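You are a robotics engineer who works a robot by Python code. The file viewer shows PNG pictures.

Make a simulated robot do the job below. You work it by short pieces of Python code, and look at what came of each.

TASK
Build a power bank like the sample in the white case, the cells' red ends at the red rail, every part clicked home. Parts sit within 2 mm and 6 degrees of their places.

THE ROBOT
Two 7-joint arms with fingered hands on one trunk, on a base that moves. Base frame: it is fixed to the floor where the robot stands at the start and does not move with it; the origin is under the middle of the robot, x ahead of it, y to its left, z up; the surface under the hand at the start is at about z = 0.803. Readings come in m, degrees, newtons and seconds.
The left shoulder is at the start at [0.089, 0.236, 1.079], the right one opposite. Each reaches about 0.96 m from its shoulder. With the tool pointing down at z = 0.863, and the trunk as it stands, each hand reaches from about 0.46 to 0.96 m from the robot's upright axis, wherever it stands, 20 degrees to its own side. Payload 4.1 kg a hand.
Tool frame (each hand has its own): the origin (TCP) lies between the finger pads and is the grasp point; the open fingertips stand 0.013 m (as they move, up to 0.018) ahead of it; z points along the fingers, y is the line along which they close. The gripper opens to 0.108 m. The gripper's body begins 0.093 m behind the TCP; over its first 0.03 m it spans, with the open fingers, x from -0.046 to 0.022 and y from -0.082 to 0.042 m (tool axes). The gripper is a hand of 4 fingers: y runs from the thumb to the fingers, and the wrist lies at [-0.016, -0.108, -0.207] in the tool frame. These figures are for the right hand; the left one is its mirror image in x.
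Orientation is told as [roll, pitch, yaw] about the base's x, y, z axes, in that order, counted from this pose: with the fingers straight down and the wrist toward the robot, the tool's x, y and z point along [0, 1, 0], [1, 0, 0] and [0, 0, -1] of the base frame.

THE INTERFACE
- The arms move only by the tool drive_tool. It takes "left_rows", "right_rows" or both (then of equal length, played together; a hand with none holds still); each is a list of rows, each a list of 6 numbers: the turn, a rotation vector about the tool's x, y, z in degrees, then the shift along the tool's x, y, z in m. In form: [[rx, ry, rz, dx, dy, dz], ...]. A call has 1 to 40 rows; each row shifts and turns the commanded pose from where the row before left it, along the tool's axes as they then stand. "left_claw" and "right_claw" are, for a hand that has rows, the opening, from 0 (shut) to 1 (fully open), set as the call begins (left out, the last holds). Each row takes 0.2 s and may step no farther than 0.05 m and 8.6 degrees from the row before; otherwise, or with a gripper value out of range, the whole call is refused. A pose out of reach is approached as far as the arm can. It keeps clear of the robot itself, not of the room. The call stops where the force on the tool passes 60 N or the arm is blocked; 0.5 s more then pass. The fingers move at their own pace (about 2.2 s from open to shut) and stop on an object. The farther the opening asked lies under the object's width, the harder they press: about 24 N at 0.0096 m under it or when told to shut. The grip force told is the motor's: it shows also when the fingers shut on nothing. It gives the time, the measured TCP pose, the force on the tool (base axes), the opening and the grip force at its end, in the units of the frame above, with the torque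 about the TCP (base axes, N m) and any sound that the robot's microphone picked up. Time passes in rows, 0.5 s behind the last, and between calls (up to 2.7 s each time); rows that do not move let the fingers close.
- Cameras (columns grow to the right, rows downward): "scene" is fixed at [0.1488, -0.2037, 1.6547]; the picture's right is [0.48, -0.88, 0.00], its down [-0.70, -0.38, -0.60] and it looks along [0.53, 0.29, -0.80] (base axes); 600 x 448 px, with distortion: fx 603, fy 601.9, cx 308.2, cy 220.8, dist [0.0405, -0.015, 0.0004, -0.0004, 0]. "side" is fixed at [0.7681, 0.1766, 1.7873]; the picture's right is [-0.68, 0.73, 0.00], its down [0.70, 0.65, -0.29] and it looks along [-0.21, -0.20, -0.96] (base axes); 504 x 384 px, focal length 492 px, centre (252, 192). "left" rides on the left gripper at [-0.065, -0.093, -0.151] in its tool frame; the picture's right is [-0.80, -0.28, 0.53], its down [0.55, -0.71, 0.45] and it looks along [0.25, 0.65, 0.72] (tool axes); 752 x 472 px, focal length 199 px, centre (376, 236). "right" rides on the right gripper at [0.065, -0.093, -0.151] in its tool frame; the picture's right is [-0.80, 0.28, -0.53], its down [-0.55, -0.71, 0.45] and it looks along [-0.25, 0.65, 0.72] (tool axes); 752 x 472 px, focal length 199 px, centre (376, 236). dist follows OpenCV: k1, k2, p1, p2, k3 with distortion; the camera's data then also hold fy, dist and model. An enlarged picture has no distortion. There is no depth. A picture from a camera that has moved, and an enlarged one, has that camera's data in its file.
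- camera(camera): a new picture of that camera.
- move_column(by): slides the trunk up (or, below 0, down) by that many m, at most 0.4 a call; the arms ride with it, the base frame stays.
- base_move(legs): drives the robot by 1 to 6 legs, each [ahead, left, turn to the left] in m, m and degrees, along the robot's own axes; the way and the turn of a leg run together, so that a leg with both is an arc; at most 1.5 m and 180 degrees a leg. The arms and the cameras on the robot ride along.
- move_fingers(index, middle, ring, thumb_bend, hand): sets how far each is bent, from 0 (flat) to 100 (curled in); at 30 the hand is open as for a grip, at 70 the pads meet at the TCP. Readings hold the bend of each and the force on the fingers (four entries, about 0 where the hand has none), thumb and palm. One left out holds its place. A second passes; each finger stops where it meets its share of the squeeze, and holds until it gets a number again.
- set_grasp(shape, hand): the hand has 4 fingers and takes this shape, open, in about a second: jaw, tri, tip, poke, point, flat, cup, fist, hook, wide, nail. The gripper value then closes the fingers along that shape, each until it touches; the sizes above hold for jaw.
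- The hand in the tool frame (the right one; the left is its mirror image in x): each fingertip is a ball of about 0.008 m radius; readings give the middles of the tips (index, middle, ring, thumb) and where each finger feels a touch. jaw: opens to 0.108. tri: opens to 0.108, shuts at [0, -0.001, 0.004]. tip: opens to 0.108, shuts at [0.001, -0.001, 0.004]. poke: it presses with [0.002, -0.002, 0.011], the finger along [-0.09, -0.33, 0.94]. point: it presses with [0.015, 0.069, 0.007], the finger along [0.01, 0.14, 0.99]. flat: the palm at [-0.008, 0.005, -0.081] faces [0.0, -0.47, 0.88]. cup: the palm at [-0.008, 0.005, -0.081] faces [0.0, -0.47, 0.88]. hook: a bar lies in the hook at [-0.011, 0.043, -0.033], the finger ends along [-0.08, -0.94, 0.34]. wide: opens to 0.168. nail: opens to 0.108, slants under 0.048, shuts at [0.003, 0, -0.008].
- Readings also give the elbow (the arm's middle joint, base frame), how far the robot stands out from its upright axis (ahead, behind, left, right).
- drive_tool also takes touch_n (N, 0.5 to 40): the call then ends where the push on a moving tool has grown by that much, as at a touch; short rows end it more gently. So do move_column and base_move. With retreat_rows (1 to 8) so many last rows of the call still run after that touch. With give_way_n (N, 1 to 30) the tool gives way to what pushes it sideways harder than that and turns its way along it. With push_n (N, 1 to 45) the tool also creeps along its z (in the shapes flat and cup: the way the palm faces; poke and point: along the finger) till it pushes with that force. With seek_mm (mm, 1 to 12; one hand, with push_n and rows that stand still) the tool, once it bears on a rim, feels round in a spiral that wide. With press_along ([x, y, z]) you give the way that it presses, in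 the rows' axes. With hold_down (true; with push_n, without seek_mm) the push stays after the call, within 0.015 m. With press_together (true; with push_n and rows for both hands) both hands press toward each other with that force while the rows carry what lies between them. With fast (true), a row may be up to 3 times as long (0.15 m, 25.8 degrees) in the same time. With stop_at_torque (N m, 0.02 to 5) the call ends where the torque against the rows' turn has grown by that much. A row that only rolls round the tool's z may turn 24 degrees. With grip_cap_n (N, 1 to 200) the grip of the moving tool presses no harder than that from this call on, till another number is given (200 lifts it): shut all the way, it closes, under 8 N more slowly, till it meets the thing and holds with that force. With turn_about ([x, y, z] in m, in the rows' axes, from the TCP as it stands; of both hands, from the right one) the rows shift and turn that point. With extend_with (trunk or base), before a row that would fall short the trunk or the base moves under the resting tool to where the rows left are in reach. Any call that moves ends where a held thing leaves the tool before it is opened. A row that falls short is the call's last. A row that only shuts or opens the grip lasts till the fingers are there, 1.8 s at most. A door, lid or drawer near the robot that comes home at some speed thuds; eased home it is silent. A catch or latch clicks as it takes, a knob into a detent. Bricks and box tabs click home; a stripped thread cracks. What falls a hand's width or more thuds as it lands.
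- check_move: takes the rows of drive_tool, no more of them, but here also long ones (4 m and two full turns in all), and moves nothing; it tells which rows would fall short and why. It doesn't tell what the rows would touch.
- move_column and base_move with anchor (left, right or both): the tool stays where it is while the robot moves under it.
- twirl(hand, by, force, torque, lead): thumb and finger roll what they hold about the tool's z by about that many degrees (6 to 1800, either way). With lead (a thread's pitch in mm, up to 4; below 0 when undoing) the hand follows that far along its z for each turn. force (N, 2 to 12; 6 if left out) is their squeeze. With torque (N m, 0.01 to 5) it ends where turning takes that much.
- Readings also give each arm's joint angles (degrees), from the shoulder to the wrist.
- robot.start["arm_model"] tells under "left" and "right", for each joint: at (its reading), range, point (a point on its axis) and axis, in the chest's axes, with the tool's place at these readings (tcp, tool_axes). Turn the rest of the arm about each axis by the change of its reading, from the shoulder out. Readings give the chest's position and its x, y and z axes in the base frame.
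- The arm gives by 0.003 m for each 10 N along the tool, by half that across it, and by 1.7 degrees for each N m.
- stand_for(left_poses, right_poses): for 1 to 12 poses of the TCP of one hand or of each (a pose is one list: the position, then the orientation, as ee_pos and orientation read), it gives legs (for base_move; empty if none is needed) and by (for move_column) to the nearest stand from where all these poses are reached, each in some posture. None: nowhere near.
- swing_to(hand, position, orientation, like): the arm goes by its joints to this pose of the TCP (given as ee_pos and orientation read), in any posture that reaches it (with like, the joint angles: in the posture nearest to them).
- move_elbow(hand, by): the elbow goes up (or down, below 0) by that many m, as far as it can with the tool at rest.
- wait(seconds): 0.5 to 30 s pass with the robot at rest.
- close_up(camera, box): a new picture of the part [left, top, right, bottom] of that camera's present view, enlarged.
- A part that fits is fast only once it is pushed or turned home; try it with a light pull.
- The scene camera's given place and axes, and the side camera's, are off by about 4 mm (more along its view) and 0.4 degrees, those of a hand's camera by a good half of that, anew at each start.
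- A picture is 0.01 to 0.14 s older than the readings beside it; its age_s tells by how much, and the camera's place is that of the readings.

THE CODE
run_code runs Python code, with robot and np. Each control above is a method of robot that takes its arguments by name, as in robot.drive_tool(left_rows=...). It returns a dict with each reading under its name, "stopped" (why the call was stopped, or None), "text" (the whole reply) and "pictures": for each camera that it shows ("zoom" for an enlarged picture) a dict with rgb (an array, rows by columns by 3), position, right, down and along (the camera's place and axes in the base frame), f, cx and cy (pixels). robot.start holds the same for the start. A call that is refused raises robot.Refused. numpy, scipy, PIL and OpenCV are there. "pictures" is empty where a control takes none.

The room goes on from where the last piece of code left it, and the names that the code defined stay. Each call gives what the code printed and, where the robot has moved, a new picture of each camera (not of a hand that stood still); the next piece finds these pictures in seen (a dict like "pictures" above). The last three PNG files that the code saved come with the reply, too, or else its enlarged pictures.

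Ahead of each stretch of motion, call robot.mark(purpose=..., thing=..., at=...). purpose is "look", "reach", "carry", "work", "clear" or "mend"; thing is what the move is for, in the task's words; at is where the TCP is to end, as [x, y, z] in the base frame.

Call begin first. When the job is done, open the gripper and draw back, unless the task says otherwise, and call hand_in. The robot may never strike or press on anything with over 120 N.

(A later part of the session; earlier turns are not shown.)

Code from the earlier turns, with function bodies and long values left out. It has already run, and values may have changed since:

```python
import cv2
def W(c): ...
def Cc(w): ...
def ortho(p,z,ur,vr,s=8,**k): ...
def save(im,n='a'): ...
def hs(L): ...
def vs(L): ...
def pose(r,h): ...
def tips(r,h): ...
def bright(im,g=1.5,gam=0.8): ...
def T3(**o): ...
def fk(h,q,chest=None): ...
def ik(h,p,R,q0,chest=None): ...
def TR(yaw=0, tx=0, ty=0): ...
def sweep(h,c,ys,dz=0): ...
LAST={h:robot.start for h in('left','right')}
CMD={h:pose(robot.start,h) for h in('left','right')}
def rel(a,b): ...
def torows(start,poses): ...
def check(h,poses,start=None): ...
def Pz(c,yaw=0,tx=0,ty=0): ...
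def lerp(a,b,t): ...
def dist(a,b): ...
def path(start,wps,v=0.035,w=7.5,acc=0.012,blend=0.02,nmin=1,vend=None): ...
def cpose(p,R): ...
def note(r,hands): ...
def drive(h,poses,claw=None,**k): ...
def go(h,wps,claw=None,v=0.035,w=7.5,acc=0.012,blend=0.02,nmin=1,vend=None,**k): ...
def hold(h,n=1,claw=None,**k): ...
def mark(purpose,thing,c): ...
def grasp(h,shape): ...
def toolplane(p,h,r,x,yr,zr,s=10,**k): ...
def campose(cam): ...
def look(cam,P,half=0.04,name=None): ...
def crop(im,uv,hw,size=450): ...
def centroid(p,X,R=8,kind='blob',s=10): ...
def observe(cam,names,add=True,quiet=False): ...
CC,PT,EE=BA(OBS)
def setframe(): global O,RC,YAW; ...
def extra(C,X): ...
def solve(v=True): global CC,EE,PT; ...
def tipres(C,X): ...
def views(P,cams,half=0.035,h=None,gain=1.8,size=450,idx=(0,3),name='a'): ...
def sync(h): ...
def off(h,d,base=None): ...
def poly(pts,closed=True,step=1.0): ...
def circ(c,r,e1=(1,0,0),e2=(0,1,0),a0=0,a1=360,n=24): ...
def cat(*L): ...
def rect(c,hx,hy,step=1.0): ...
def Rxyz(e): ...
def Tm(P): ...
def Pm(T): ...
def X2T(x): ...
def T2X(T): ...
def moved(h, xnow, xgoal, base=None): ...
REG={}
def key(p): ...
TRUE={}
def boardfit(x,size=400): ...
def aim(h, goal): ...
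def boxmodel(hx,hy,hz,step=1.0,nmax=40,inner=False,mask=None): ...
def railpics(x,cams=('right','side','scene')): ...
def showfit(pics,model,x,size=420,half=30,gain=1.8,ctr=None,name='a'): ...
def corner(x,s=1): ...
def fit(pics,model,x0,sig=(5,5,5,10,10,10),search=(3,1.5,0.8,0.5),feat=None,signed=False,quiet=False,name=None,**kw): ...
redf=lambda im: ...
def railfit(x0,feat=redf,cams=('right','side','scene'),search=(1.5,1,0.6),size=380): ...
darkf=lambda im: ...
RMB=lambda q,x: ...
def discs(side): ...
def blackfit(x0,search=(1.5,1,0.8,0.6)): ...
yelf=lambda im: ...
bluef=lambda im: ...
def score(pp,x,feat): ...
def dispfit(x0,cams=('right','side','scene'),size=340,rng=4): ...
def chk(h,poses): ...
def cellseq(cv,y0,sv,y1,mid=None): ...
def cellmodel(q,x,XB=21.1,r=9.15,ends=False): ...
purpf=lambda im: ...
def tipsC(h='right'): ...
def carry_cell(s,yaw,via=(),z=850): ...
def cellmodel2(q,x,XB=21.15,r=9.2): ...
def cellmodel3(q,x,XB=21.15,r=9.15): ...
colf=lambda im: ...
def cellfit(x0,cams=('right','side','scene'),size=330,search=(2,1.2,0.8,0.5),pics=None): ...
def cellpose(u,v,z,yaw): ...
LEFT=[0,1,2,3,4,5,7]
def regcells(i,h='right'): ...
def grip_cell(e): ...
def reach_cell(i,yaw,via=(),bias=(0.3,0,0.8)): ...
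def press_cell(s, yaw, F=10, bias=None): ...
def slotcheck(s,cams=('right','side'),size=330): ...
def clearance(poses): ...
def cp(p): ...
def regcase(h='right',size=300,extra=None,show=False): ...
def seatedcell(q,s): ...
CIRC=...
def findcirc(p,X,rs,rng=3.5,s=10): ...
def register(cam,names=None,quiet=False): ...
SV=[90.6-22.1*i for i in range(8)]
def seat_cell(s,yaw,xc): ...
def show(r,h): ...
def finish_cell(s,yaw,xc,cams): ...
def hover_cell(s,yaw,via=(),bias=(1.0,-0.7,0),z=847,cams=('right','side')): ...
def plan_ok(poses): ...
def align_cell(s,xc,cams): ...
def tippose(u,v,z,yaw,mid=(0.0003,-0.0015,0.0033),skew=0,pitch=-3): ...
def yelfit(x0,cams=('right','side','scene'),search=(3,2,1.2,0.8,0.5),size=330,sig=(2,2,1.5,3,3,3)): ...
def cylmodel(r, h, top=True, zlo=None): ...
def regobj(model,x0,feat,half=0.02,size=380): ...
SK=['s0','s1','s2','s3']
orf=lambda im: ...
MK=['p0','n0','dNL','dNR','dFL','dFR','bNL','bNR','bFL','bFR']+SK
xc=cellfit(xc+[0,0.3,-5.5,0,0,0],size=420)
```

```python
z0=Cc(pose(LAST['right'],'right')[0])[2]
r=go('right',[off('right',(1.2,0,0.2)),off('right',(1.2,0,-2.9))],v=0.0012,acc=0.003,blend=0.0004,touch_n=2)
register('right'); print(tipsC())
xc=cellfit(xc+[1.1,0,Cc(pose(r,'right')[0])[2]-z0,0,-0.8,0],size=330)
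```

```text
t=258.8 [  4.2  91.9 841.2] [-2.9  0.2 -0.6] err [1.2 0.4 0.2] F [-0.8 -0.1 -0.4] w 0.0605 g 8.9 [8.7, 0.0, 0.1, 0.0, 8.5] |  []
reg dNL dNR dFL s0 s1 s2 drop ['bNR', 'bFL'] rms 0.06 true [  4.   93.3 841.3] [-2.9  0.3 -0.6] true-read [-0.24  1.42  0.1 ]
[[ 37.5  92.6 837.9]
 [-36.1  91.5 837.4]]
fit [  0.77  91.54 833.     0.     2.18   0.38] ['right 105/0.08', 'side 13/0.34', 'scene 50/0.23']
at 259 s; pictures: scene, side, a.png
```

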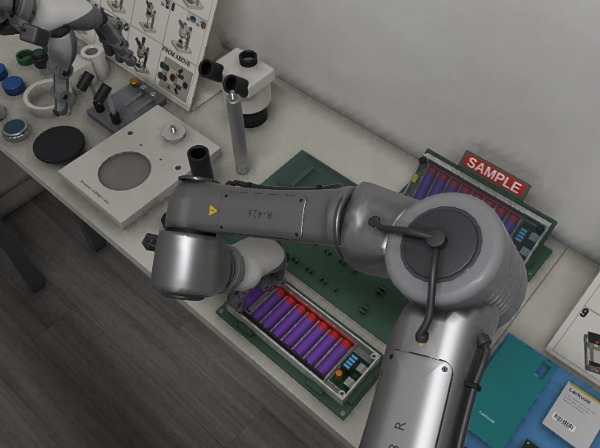

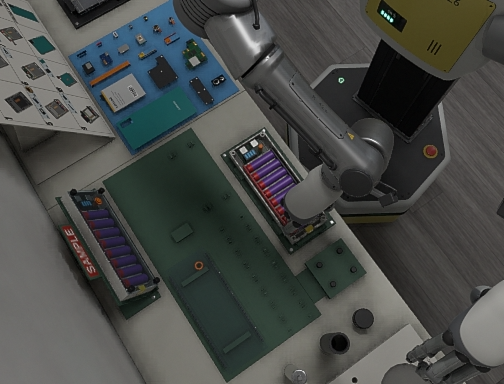

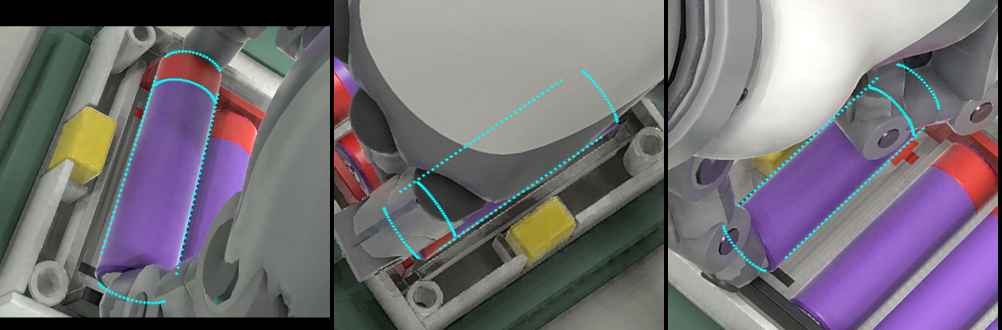

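```python
import inspect
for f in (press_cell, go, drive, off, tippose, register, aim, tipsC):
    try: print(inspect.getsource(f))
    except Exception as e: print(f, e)
print(cpose('right'))
```

```text
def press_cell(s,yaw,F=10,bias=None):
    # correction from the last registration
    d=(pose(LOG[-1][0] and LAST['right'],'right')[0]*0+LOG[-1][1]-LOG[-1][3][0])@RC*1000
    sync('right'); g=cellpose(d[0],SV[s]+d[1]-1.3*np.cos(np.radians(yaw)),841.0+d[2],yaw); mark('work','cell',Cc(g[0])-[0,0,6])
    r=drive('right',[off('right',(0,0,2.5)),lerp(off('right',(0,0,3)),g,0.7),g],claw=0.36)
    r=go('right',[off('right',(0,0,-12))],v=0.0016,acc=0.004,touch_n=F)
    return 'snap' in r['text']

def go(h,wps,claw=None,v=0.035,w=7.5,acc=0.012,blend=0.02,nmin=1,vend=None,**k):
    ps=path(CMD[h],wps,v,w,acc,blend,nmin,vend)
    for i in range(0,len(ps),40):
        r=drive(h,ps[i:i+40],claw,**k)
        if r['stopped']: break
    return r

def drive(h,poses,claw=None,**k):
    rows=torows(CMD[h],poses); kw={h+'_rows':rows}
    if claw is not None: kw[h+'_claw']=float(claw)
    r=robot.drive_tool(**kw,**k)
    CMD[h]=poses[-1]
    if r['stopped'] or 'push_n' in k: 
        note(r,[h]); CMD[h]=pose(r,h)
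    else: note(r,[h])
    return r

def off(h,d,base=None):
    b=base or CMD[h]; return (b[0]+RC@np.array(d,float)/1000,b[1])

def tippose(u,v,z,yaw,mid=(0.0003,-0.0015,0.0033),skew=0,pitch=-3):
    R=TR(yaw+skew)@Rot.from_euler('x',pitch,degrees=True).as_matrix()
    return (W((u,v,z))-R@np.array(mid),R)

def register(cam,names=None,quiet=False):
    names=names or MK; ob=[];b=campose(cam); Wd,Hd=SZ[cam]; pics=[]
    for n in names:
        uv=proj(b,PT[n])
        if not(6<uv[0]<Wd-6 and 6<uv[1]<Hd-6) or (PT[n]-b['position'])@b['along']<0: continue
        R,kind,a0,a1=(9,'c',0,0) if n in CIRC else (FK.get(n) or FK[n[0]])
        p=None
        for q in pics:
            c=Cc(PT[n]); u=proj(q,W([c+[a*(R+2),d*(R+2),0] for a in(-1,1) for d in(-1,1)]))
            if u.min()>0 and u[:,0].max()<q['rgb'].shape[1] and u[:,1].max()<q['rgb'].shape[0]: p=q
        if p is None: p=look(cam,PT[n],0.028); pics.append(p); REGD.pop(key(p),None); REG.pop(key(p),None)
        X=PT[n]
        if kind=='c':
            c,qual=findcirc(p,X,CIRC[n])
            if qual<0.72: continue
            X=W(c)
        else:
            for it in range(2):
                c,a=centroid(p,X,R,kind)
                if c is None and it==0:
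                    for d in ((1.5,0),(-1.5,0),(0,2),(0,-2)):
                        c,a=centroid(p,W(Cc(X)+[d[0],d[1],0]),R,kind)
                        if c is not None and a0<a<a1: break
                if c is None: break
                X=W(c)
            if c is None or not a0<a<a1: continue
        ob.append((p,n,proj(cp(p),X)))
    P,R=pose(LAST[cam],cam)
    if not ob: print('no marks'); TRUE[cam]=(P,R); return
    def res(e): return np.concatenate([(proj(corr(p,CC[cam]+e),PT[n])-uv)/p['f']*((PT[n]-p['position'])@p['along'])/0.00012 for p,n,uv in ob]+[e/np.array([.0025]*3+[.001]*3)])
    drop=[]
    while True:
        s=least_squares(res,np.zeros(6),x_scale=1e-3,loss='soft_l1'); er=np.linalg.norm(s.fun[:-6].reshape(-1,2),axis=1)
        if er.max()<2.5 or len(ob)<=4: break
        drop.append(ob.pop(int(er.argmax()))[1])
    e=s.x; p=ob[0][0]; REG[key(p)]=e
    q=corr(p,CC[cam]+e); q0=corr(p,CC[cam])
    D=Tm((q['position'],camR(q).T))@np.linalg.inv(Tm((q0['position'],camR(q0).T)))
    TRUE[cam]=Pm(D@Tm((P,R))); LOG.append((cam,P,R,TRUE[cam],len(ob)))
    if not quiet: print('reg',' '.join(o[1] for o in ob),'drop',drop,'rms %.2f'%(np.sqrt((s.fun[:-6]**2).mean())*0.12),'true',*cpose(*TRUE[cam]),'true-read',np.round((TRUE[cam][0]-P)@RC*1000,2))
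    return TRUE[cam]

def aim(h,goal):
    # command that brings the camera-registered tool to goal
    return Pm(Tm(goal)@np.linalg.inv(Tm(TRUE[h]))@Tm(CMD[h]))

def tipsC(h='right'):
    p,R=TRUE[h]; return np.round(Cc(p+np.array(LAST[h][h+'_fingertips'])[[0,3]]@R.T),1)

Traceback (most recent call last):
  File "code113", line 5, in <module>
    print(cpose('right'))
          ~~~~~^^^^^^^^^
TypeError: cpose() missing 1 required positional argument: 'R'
at 259 s; pictures: none, as the robot has not moved
```

```python
mark('clear','cell',Cc(CMD['right'][0])+[0,0,0.5])
r=drive('right',[off('right',(0,0,0.5))],claw=0.67)
register('right')
print(cellfit(np.array([0,SV[0],820.2,0,0,0]),search=(1,0.8,0.5)))
print(tipsC())
```

```text
t=260.3 [  3.6  90.7 841.7] [-2.9  0.2 -0.6] err [ 0.6 -0.7  0.2] F [-1.1 -0.4  0.4] w 0.0731 g 0.0 [0.0, 0.0, 0.1, 0.1, 0.0] |  []
reg dNL dNR dFL s0 s1 s2 drop ['bNL', 'bNR'] rms 0.06 true [  2.5  91.  842.9] [-3.   0.2 -0.6] true-read [-1.12  0.28  1.12]
fit [  0.53  91.06 818.91   0.     1.82  -0.42] ['right 71/0.17', 'side 35/0.23', 'scene 22/0.45']
[  0.53360652  91.05974713 818.91042534   0.00000218   1.82258656  -0.42039659]
[[ 46.2  89.3 839.6]
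 [-41.7  87.8 839.3]]
at 260 s; pictures: scene, right, side, a.png
```

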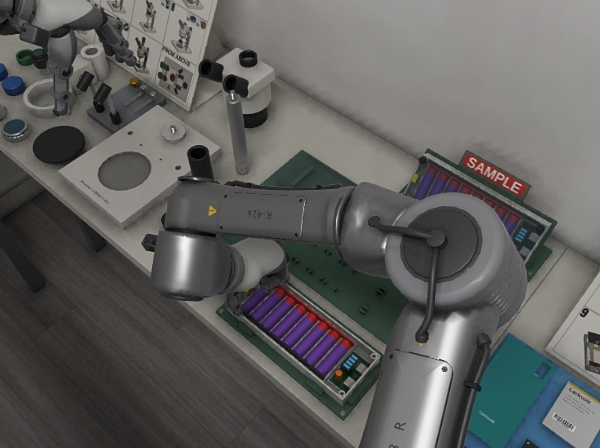

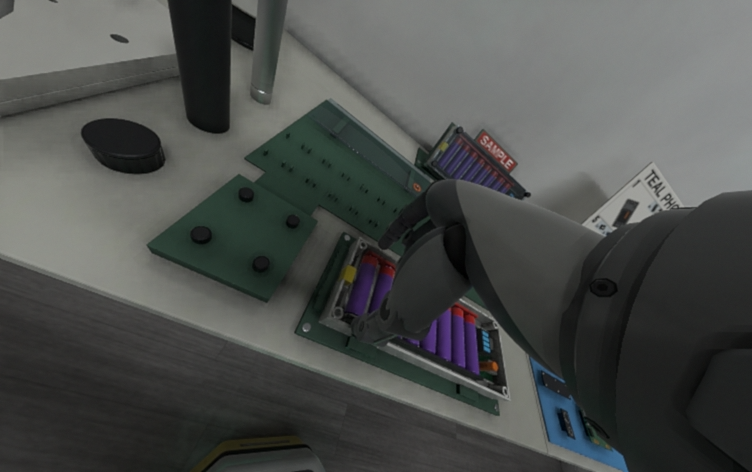

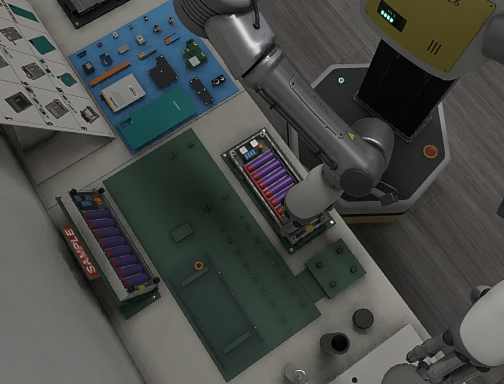

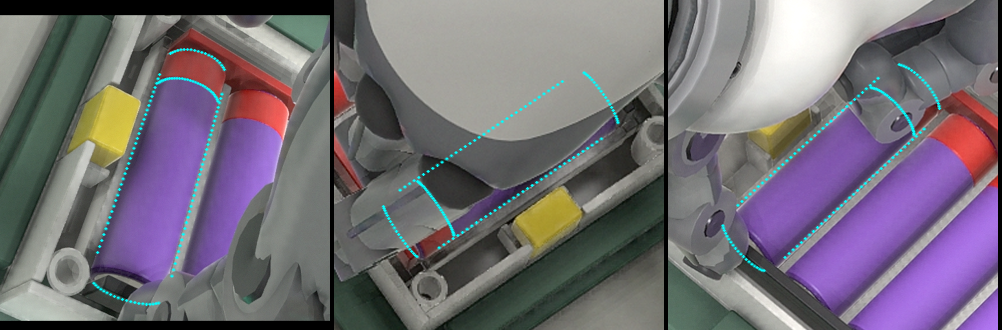

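```python
print(press_cell(0,0))
print(LAST['right']['text'][-300:])
```

```text
t=261.4 [  2.3  91.5 843.2] [-2.8 -0.1 -0.9] err [-0.   0.5 -0.2] F [-0.7  0.2  0.3] w 0.0405 g 2.5 [0.1, 0.1, 0.1, 0.1, 0.0] |  []
t=263.3 [  1.7  92.2 840.3] [-2.6 -0.3 -0.6] err [-0.7  1.2  8.9] F [0.4 0.3 1.1] w 0.04 g 0.0 [0.0, 0.0, 0.1, 0.0, 0.8] | stopped in row 7 (right hand): the force on the tool changed by as much as was asked; the  ['heard: snap']
True
.303]
chest position: [0.0051, 0.0028, 1.0668]
chest axes: [[1.0, 0.0, -0.0039], [-0.0001, 1.0, -0.002], [0.0039, 0.002, 1.0]]
heard: snap
stopped in row 7 (right hand): the force on the tool changed by as much as was asked; the commanded pose now lies on the row's line, as far along as the tool got
at 263 s; pictures: scene, right, side
```

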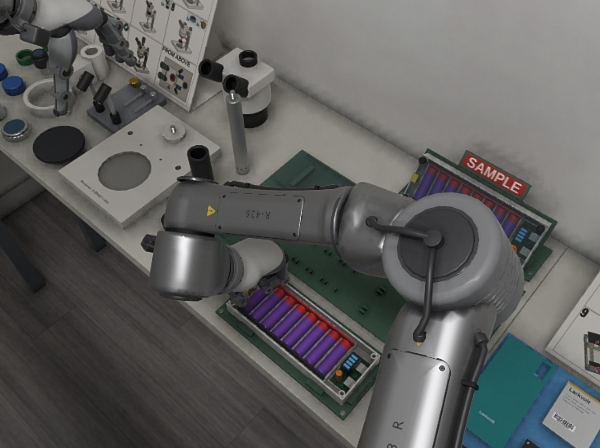

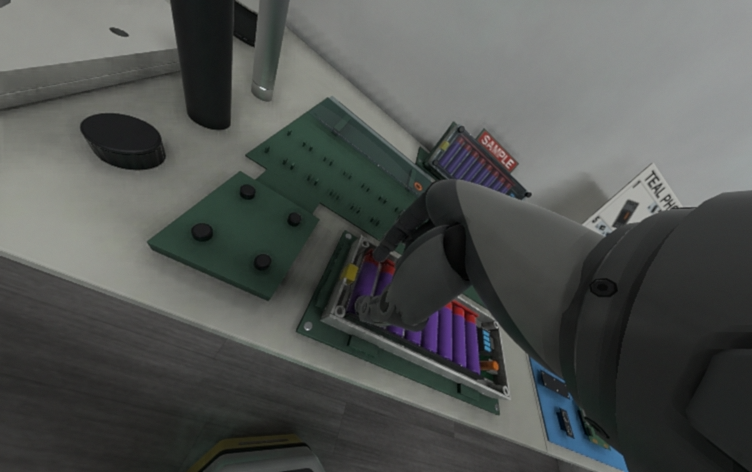

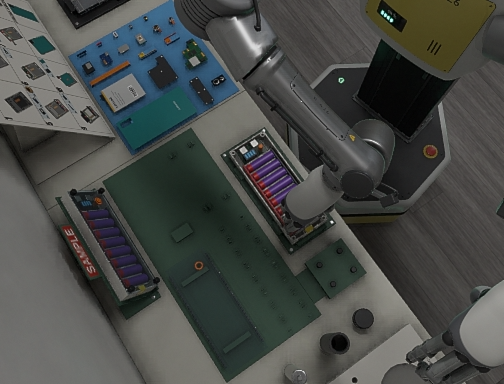

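```python
print(MK, CIRC, {k:np.round(Cc(v),1) for k,v in PT.items()})
```

```text
['p0', 'n0', 'dNL', 'dNR', 'dFL', 'dFR', 'bNL', 'bNR', 'bFL', 'bFR', 's0', 's1', 's2', 's3'] {'dFR': (3.02,), 'dNR': (3.02,), 'dFL': (3.02,), 'dNL': (3.02,), 'bFR': (2.85, 4.6), 'bNR': (2.85, 4.6), 'bFL': (2.85, 4.6), 'bNL': (2.85, 4.6), 'gc': (2.95,), 'ring': (5.3, 8.0), 's0': (4.5,), 's1': (4.5,), 's2': (4.5,), 's3': (4.5,)} {'bFL': array([ 37. , 109. , 828.8]), 'bFR': array([  37. , -109. ,  828.8]), 'bNL': array([-37.1, 109. , 828.8]), 'bNR': array([ -36.9, -109. ,  828.8]), 'dFL': array([ 51.2, 122.9, 807.2]), 'dFR': array([  50.9, -123.1,  807.3]), 'dNL': array([-51. , 123. , 807.2]), 'dNR': array([ -50.9, -122.9,  807.2]), 'gc': array([-18.1, -88.3, 813.2]), 'gr': array([  8.9, -88. , 813.2]), 'mFL': array([296.4, 259.2, 802.1]), 'mFR': array([ 296.5, -219.8,  802.3]), 'mNL': array([ 75.4, 259.3, 802.2]), 'mNR': array([  75.5, -219.7,  802.1]), 'n0': array([-23.6,  90.9, 809.4]), 'n1': array([-23.7,  68.8, 809.4]), 'n2': array([-23.7,  46.8, 809.4]), 'n3': array([-23.7,  24.6, 809.4]), 'n4': array([-23.7,   2.5, 809.4]), 'n5': array([-23.7, -19.5, 809.4]), 'n6': array([-23.7, -41.7, 809.4]), 'n7': array([-23.7, -63.7, 809.4]), 'p0': array([ 25.4,  91.2, 809.4]), 'p1': array([ 25.4,  69. , 809.4]), 'p2': array([ 25.4,  47. , 809.4]), 'p3': array([ 25.4,  24.9, 809.4]), 'p4': array([ 25.4,   2.7, 809.4]), 'p5': array([ 25.3, -19.3, 809.4]), 'p6': array([ 25.3, -41.5, 809.4]), 'p7': array([ 25.3, -63.5, 809.4]), 'ring': array([222. ,  46.9, 816.2]), 'sL': array([330.1,  48.1, 806.8]), 'sR': array([ 334.1, -207.8,  801.9]), 'tA': array([ 223.5, -182.5,  813.3]), 'tB': array([ 197.1, -174. ,  813.3]), 'oldgc': array([ 200.5, -154.5,  804.9]), 'oldgr': array([ 226.1, -162.8,  805. ]), 's0':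 array([ 24.9, 180. , 823.6]), 's1': array([-24.9, 180. , 823.6]), 's2': array([-25. , 224.9, 823.6]), 's3': array([ 25. , 224.9, 823.5])}
at 263 s; pictures: none, as the robot has not moved
```

```python
a=look('side',W((240,135,816)),0.14); b=look('right',W((240,135,816)),0.14)
c=look('side',W((350,-80,850)),0.14)
save(hs([bright(a['rgb'],1.8),bright(c['rgb'],1.6)]),'a'); save(bright(b['rgb'],1.8),'b')
save(bright(ortho(a,816,(180,300),(0,270),4),1.0),'c')
```

```text
at 263 s; pictures: a.png, b.png, c.png
```

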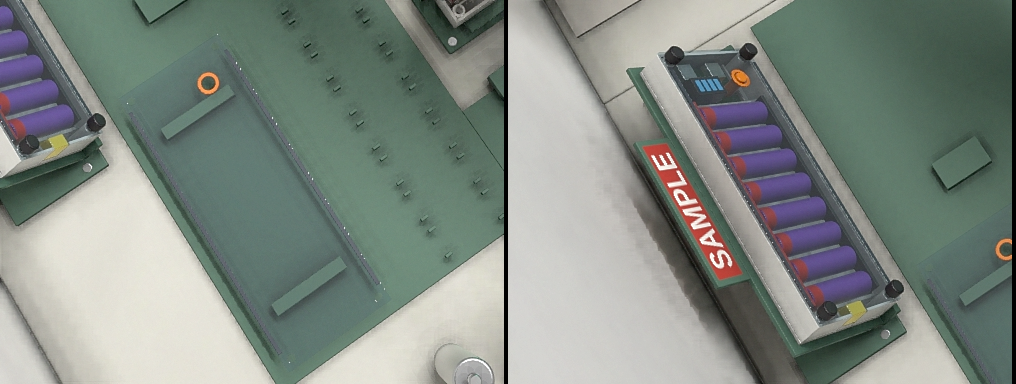

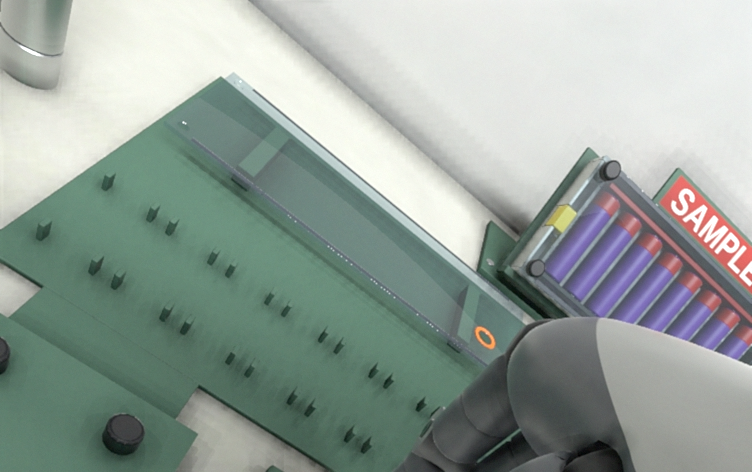

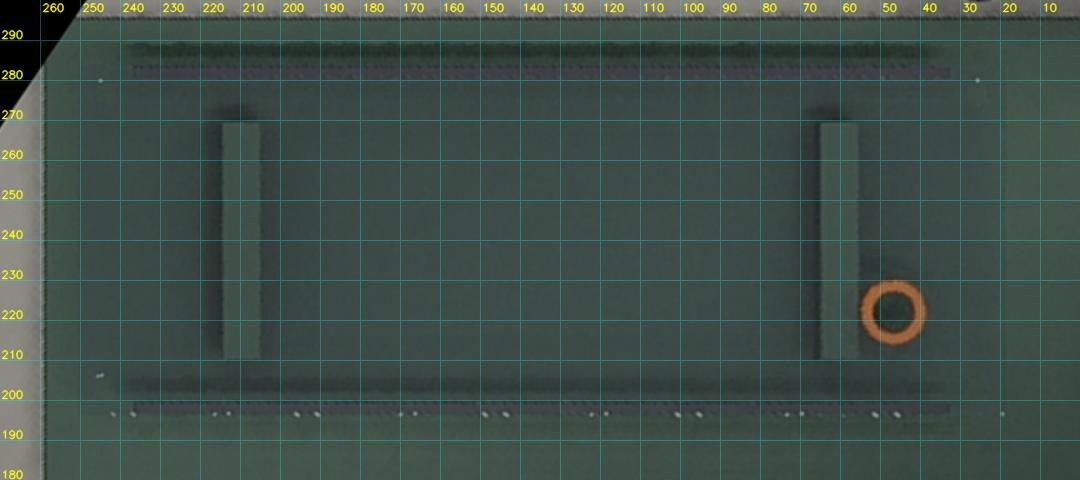

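```python
sync('right')
LP=-2
hov=tippose(240,135.2,850,0,mid=(0,0,0.0035),pitch=LP)
wps=[off('right',(0,0,30)),tippose(190,128,872,0,mid=(0,0,0.0035),pitch=LP),hov]
ps=path(CMD['right'],wps,blend=0.03)
print(len(ps),plan_ok(ps),clearance(ps+[tippose(240,135.2,815,0,mid=(0,0,0.0035),pitch=LP)]))
mark('reach','lid',Cc(hov[0]))
r=go('right',wps,claw=0.9,blend=0.03)
grasp('right','tri')
for k in ('p0','n0'):
    if k in MK: MK.remove(k)
print(np.round(np.array(LAST['right']['right_fingertips'])*1000,1))
```

```text
every row is in reach
11 True [73. 80.]
t=265.8 [241.  136.1 854.3] [ 0.2  0.1 -2.2] err [1.1 0.9 0.8] F [-0.2 -0.5 -0.1] w 0.0995 g 0.1 [0.0, 0.0, 0.0, 0.0, 0.1] |  []
t=266.7 [240.6 136.3 854.2] [ 0.2  0.3 -2.3] err [0.7 1.1 0.7] F [-0.7  0.1 -0.6] w 0.101 g 0.0 [0.1, 0.1, 0.0, 0.1, 0.1] |  []
[[  8.7  61.3   4.1]
 [-10.   56.2   4.3]
 [-27.9  -8.  -59. ]
 [ -5.9 -60.3   2.1]]
at 267 s; pictures: scene, right, side
```

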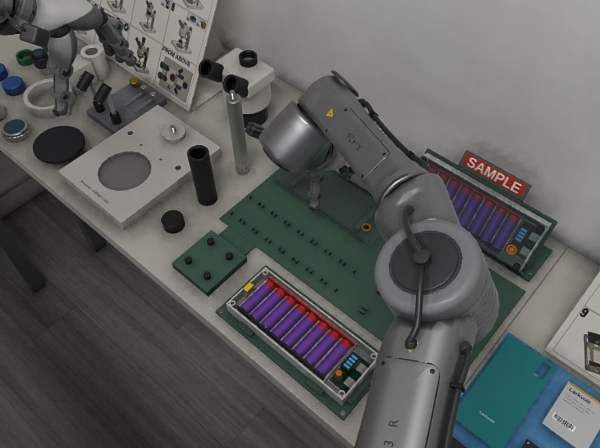

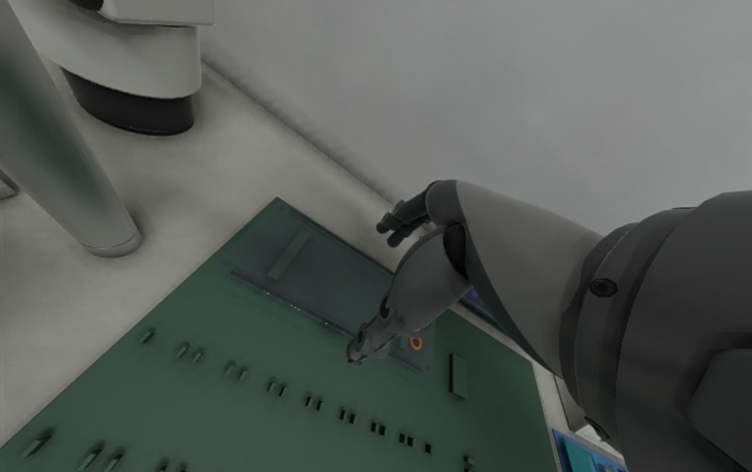

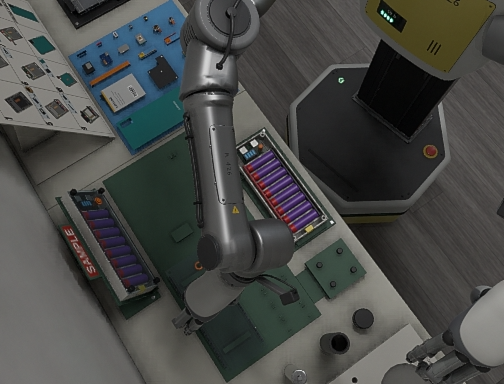

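```python
A={}
for cam in ('scene','side'):
    A[cam]=[look(cam,W((0,v,820)),0.045) for v in (70,0,-80)]
save(vs([hs([bright(p['rgb'],1.7) for p in A['scene'][::2]]),]),'a')
save(hs([bright(p['rgb'],1.7) for p in A['side'][::2]]),'b')
S=look('scene',W((350,-150,850)),0.06); S2=look('side',W((350,-160,850)),0.06)
save(hs([bright(S['rgb'],1.7),cv2.resize(bright(S2['rgb'],1.7),(588,448))]),'c')
```

```text
at 267 s; pictures: a.png, b.png, c.png
```

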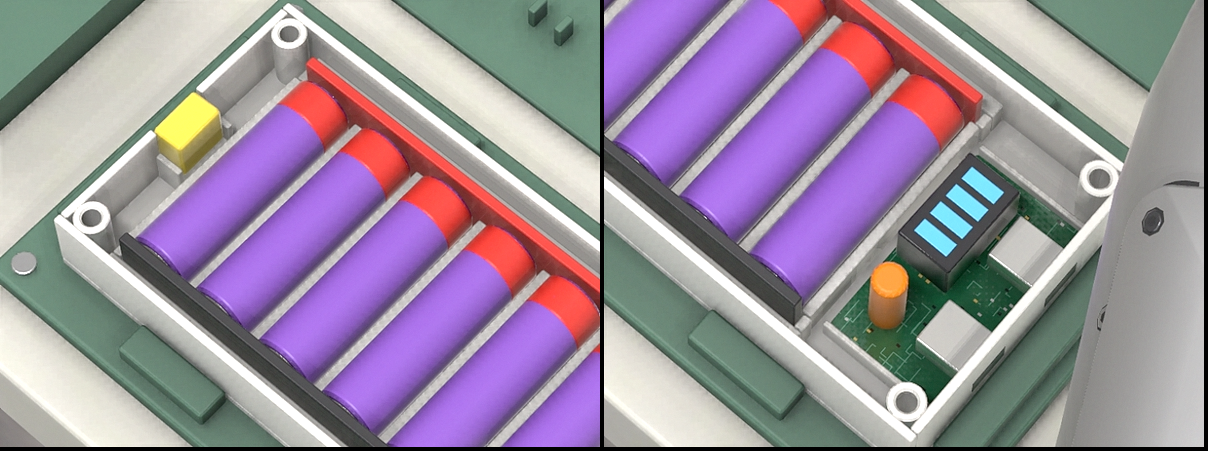

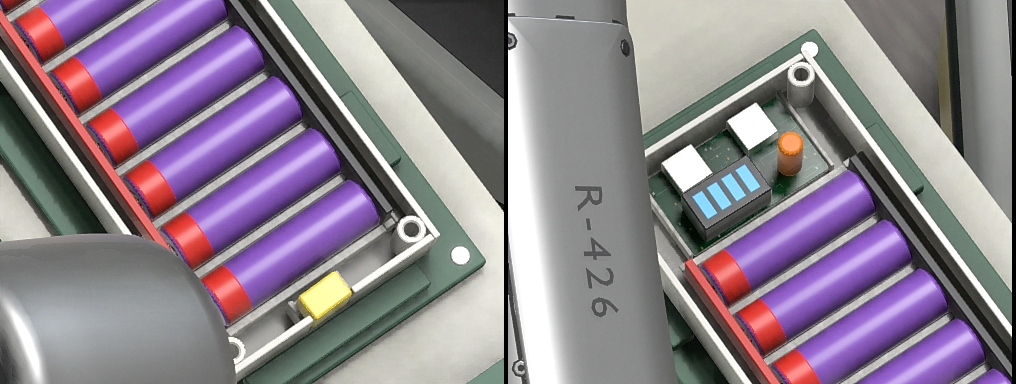

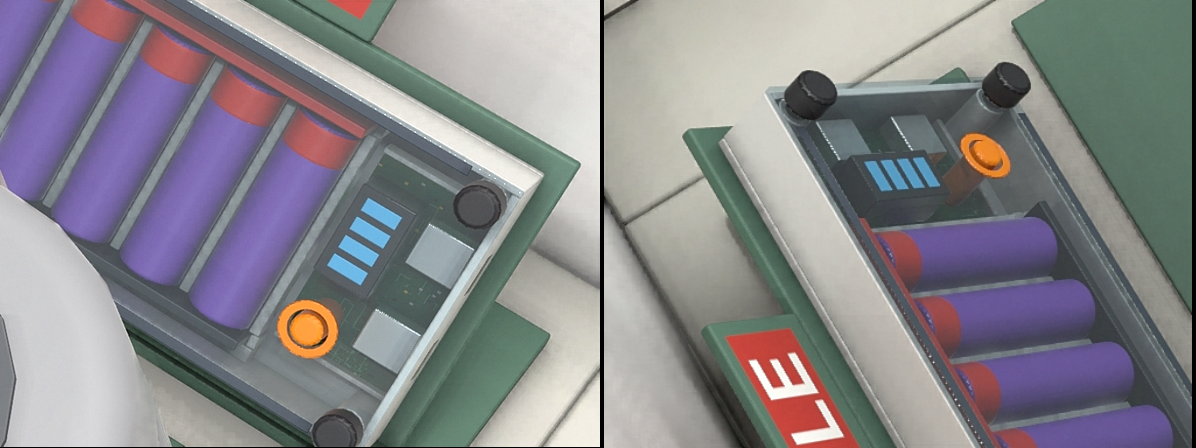

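```python
for s in range(8):
    pp=[look(c,W((0,SV[s],819)),0.038) for c in ('scene','side')]
    x=fit(pp,cellmodel3,np.array([0,SV[s],819.5,0,0,0]),sig=(1,1,2,0.01,1.5,1),search=(1.5,1,0.6),feat=colf)
p1=look('right',W((200,225,816)),0.03); p2=look('right',W((200,60,816)),0.03)
save(vs([bright(p1['rgb'],2.6),bright(p2['rgb'],2.6)]),'a')
p3=look('right',W((240,170,816)),0.08); save(bright(p3['rgb'],2.6),'b')
```

```text
fit [ -0.27  91.   818.85   0.     1.37  -0.29] ['scene 66/0.27', 'side 74/0.12']
fit [ -0.31  68.89 818.98   0.     1.51  -0.52] ['scene 70/0.20', 'side 84/0.12']
fit [ -0.39  46.75 819.04  -0.     1.6    0.05] ['scene 76/0.17', 'side 81/0.16']
fit [ -0.61  24.46 819.56   0.     3.08   0.24] ['scene 70/0.21', 'side 72/0.30']
fit [ -0.65   2.35 819.55   0.     3.13   0.19] ['scene 75/0.22', 'side 74/0.28']
fit [ -0.69 -19.76 819.63   0.     3.19   0.24] ['scene 72/0.25', 'side 71/0.30']
fit [ -0.81 -41.74 819.75   0.     3.51  -0.29] ['scene 74/0.20', 'side 70/0.31']
fit [ -0.85 -63.87 819.77   0.     3.62   0.28] ['scene 74/0.24', 'side 64/0.38']
at 267 s; pictures: a.png, b.png
```

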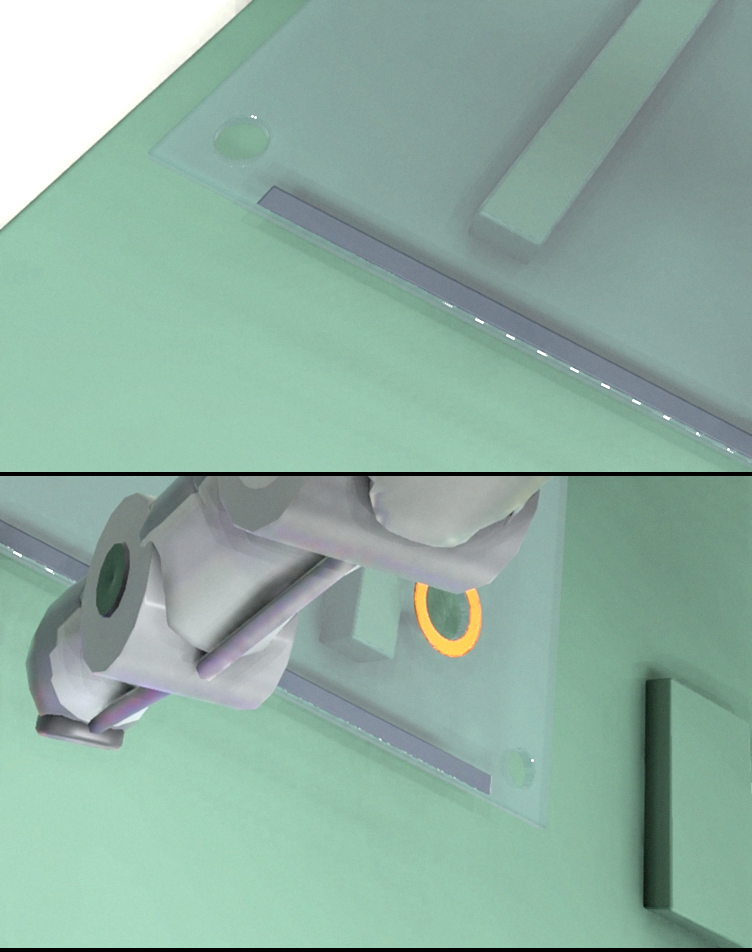

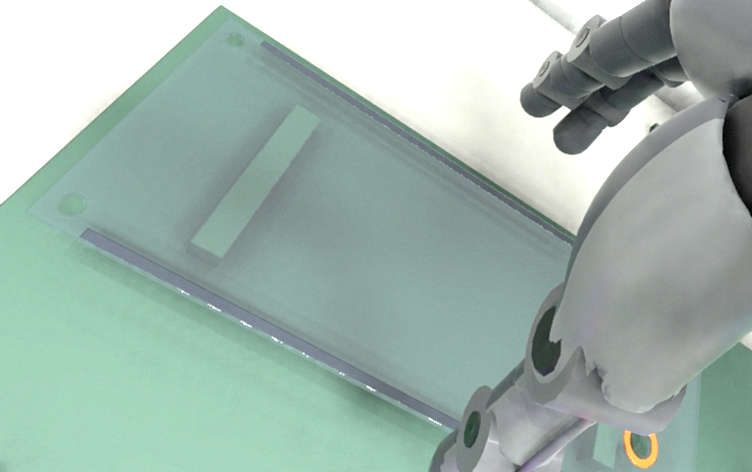

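```python
r=robot.camera(camera='right'); print([k for k in r.keys()])
print(r['text'][:1500])
```

```text
['stopped', 'text', 'taken', 'pictures']
taken
at 267 s; pictures: none, as the robot has not moved
```

```python
def lidmodel(st=2.0):
    return cat(rect((-41.9,0,0),1.5,102,st),rect((41.9,0,0),1.5,102,st),circ((-18,-88.2,0),8,n=40),circ((-18,-88.2,0),5.3,n=30))
LM=lidmodel()
LX=np.array([240,135.2,816.3,0,0,0.])
def lidpics(x,cam='right',half=0.035):
    return [look(cam,W(Rxyz(x[3:])@np.array(c,float)+x[:3]),half) for c in ((-40,90,0),(-30,-90,0),(40,90,0),(-42,20,0))]
register('right',names=[],quiet=True)
pp=lidpics(LX)
x=fit(pp,LM,LX,sig=(3,3,1.5,.3,.3,.6),search=(3,2,1.2,0.7))
showfit(pp,LM,x,380,30,gain=2.4)
LXh=x
```

```text
no marks
fit [241.38 135.61 815.72   0.26  -2.7    0.05] ['right 52/0.15', 'right 83/0.10', 'right 84/0.09', 'right 73/0.08']
at 267 s; pictures: a.png
```

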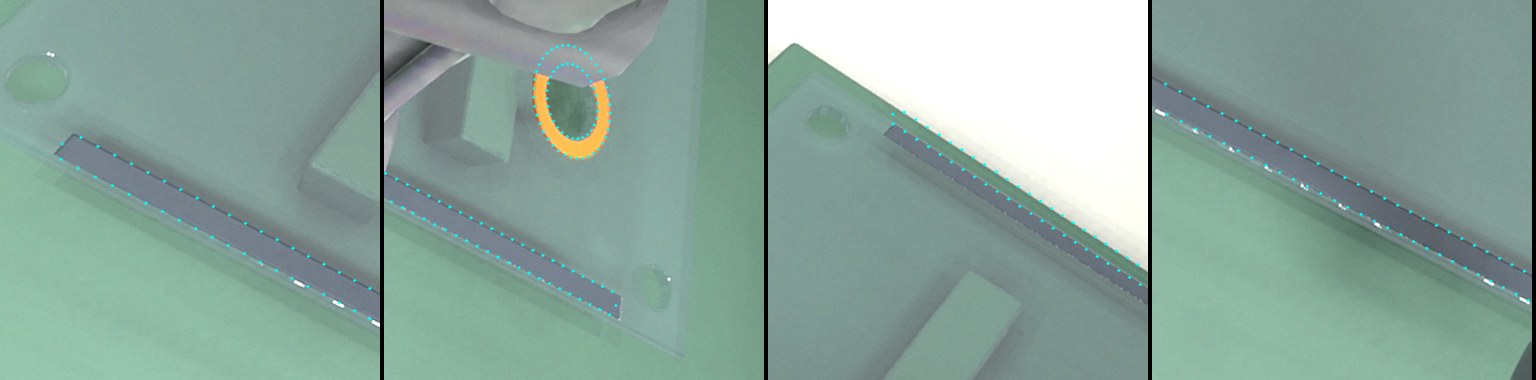

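```python
def lidmodel(st=1.5,hr=3.0):
    return cat(rect((-41.9,0,0),1.5,102,st),rect((41.9,0,0),1.5,102,st),circ((-18,-88.2,0),8,n=40),circ((-18,-88.2,0),5.3,n=30),*[circ((a*37,b*109,0),hr,n=20) for a in(-1,1) for b in(-1,1)])
LM=lidmodel()
x=fit(pp,LM,np.array([241.4,135.6,813.8,0,0,0]),sig=(3,3,3,.3,.2,.6),search=(1.2,0.8,0.6,0.5))
showfit(pp,LM,x,380,30,gain=2.4)
LXh=x
print(REG.keys().__len__(), CC['right'])
```

```text
fit [241.51 135.54 813.92  -0.41  -0.62  -0.12] ['right 110/0.18', 'right 105/0.08', 'right 139/0.08', 'right 134/0.09']
57 [-0.00042241  0.0002396  -0.00206448 -0.00076005  0.00056571  0.00139705]
at 267 s; pictures: a.png
```

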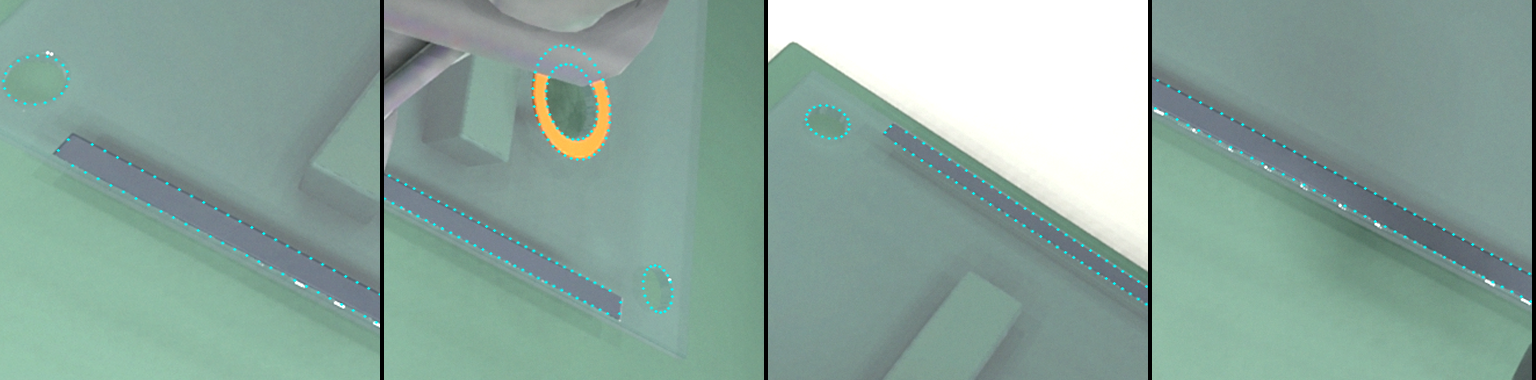

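```python
P,R=pose(LAST['right'],'right')
TRUE['right']=Pm(X2T(LX)@np.linalg.inv(X2T(np.r_[LXh[:3],LXh[3:]*0.5]))@Tm((P,R)))
print(cpose(*TRUE['right']),tipsC())
g=tippose(240.3,135.2,814.8,0,mid=(-0.0025,0,0.0033),pitch=-1)
a=aim('right',g); print(cpose(*a))
mark('reach','lid',Cc(g[0]))
r=go('right',[off('right',(0,0,14),a),a],v=0.012,acc=0.004,touch_n=6)
print(np.round(np.array(LAST['right']['right_fingertips'])*1000,1))
register('right',names=[],quiet=True)
pp=lidpics(LX)
x=fit(pp,LM,np.array([241.4,135.6,813.9,0,0,0]),sig=(3,3,3,.3,.3,.6),search=(1.2,0.8,0.6,0.5))
showfit(pp,LM,x,380,30,gain=2.4); LXh=x
print('tips',np.round(Cc(tips(LAST['right'],'right')),1))
```

```text
(array([239.3, 135.8, 856.6]), array([ 0.2,  0.5, -2. ])) [[300.7 144.8 854.7]
 [179.2 129.7 852.4]]
(array([240.7, 137.1, 815. ]), array([-0.2, -0.5, -1. ]))
t=269.3 [242.7 136.8 814.3] [ 0.1 -0.1 -1.2] err [ 1.9 -0.3 -0.6] F [ 0.9 -0.2  0.4] w 0.1028 g 0.0 [0.0, 0.0, 0.0, 0.0, 0.1] |  []
[[  8.7  61.3   4.1]
 [ -8.9  61.7   4.4]
 [-27.9  -8.  -59. ]
 [ -5.9 -60.3   2.1]]
no marks
fit [242.47 134.68 813.42  -0.15  -1.13  -0.04] ['right 116/0.08', 'right 102/0.06', 'right 64/0.28', 'right 144/0.07']
tips [[304.  145.5 811.5]
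 [304.5 127.9 811.3]
 [233.5 109.  873.2]
 [182.4 130.8 811. ]]
at 269 s; pictures: scene, right, side, a.png
```

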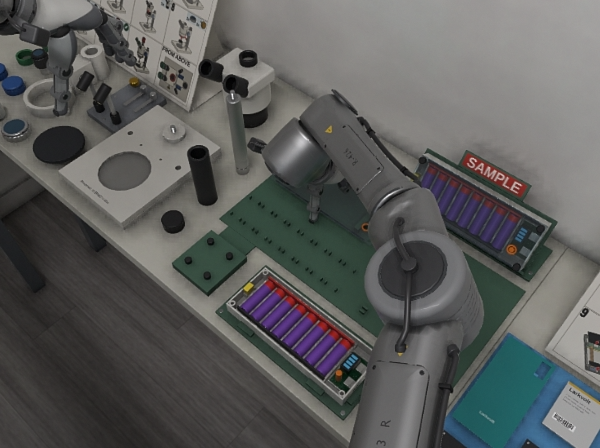

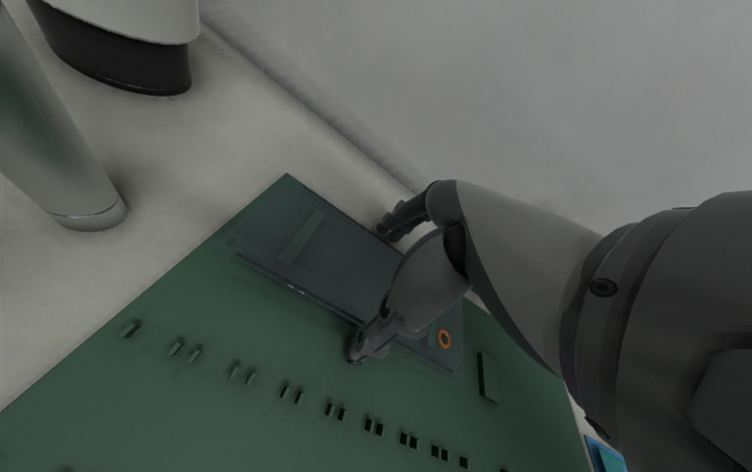

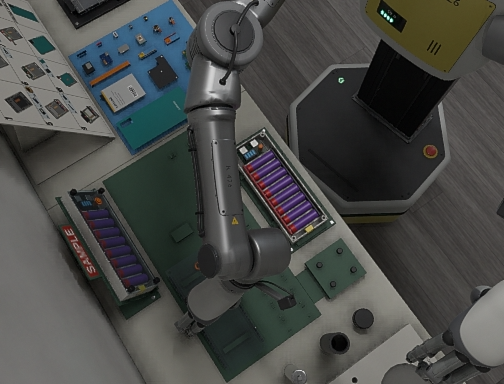

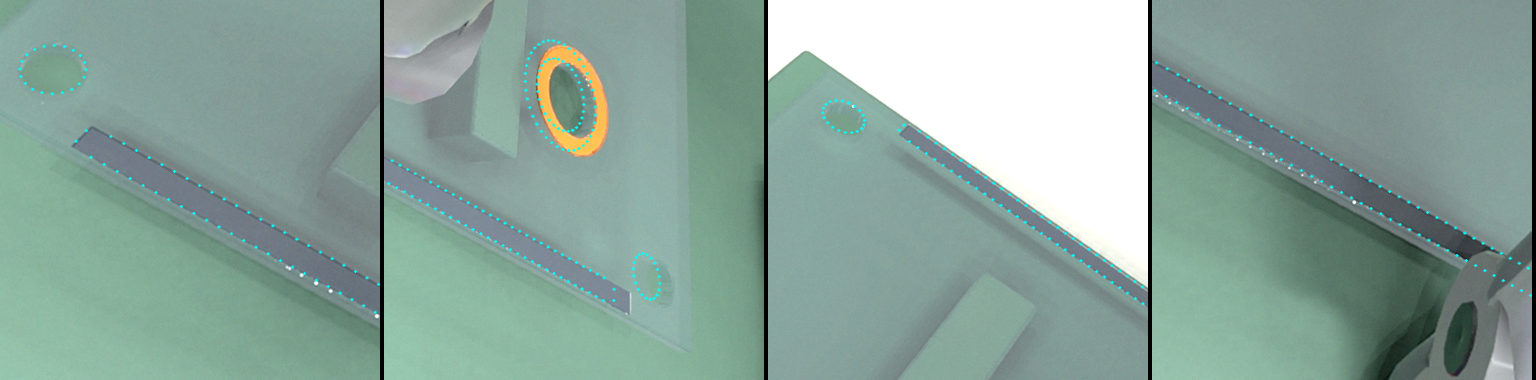

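```python
def lidfit(pp,x0,show=True,sig=(3,3,3,1,1,1)):
    RG=cat(circ((-18,-88.2,0),8,n=40),circ((-18,-88.2,0),5.3,n=30))
    x=np.array(x0,float)
    # coarse: ring by colour, then all edges
    def ringc(p):
        q=cp(p); im=p['rgb'].astype(np.float32); m=(im[...,0]>1.45*im[...,1])&(im[...,1]>1.3*im[...,2])&(im[...,0]>70)
        return m
    best=None
    for d in ([0,0,0],[0,-1.5,0],[0,1.5,0],[0,-1.5,-1],[0,0,-1],[0,0,1],[1.5,0,0],[-1.5,0,0]):
        import io,contextlib
        s=io.StringIO()
        with contextlib.redirect_stdout(s): y=fit(pp,LM,x+np.r_[d,0,0,0],sig=sig,search=(2,1.2,0.8,0.6,0.5))
        import re
        sc=sum(int(t) for t in re.findall(r' (\d+)/',s.getvalue()))
        if best is None or sc>best[0]: best=(sc,y,s.getvalue())
    print(best[2],end='')
    if show: showfit(pp,LM,best[1],380,30,gain=2.4)
    return best[1]
LXh=lidfit(pp,np.array([242.4,134,813,0,-0.5,0]))
```

```text
fit [241.78 134.29 814.89  -0.52  -0.5   -0.17] ['right 116/0.08', 'right 161/0.04', 'right 83/0.17', 'right 144/0.06']
at 269 s; pictures: a.png
```

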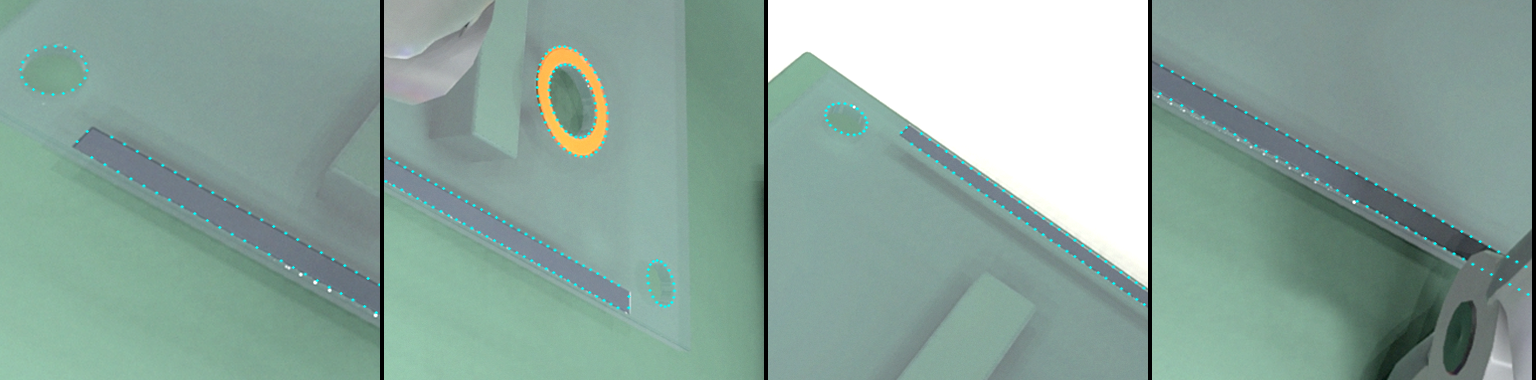

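```python
a=off('right',(-1.0,0,1.5))
r=drive('right',[lerp(CMD['right'],a,0.6),a,a,a,a],claw=0.66,grip_cap_n=14)
print(np.round(np.array(LAST['right']['right_fingertips'])*1000,1))
register('right',names=[],quiet=True)
pp=lidpics(LX)
LXh=lidfit(pp,LXh)
print('tips',np.round(Cc(tips(LAST['right'],'right')),1))
```

```text
t=270.8 [239.7 137.1 816.4] [ 0.1 -0.1 -1.2] err [-0.   0.1 -0. ] F [ 0.1  0.3 -0.5] w 0.0856 g 13.7 [7.3, 5.8, 0.0, 0.0, 12.8] |  []
[[  9.7  50.3   4.8]
 [ -9.   50.5   3.1]
 [-27.5  -8.8 -66.6]
 [ -4.9 -48.    3.1]]
no marks
fit [241.75 135.11 815.83  -0.67   0.86   0.86] ['right 118/0.07', 'right 161/0.05', 'right 109/0.06', 'right 132/0.05']
tips [[290.1 146.9 812.7]
 [290.3 128.2 814.4]
 [229.6 109.7 882.9]
 [191.8 132.2 812.3]]
at 271 s; pictures: scene, right, side, a.png
```

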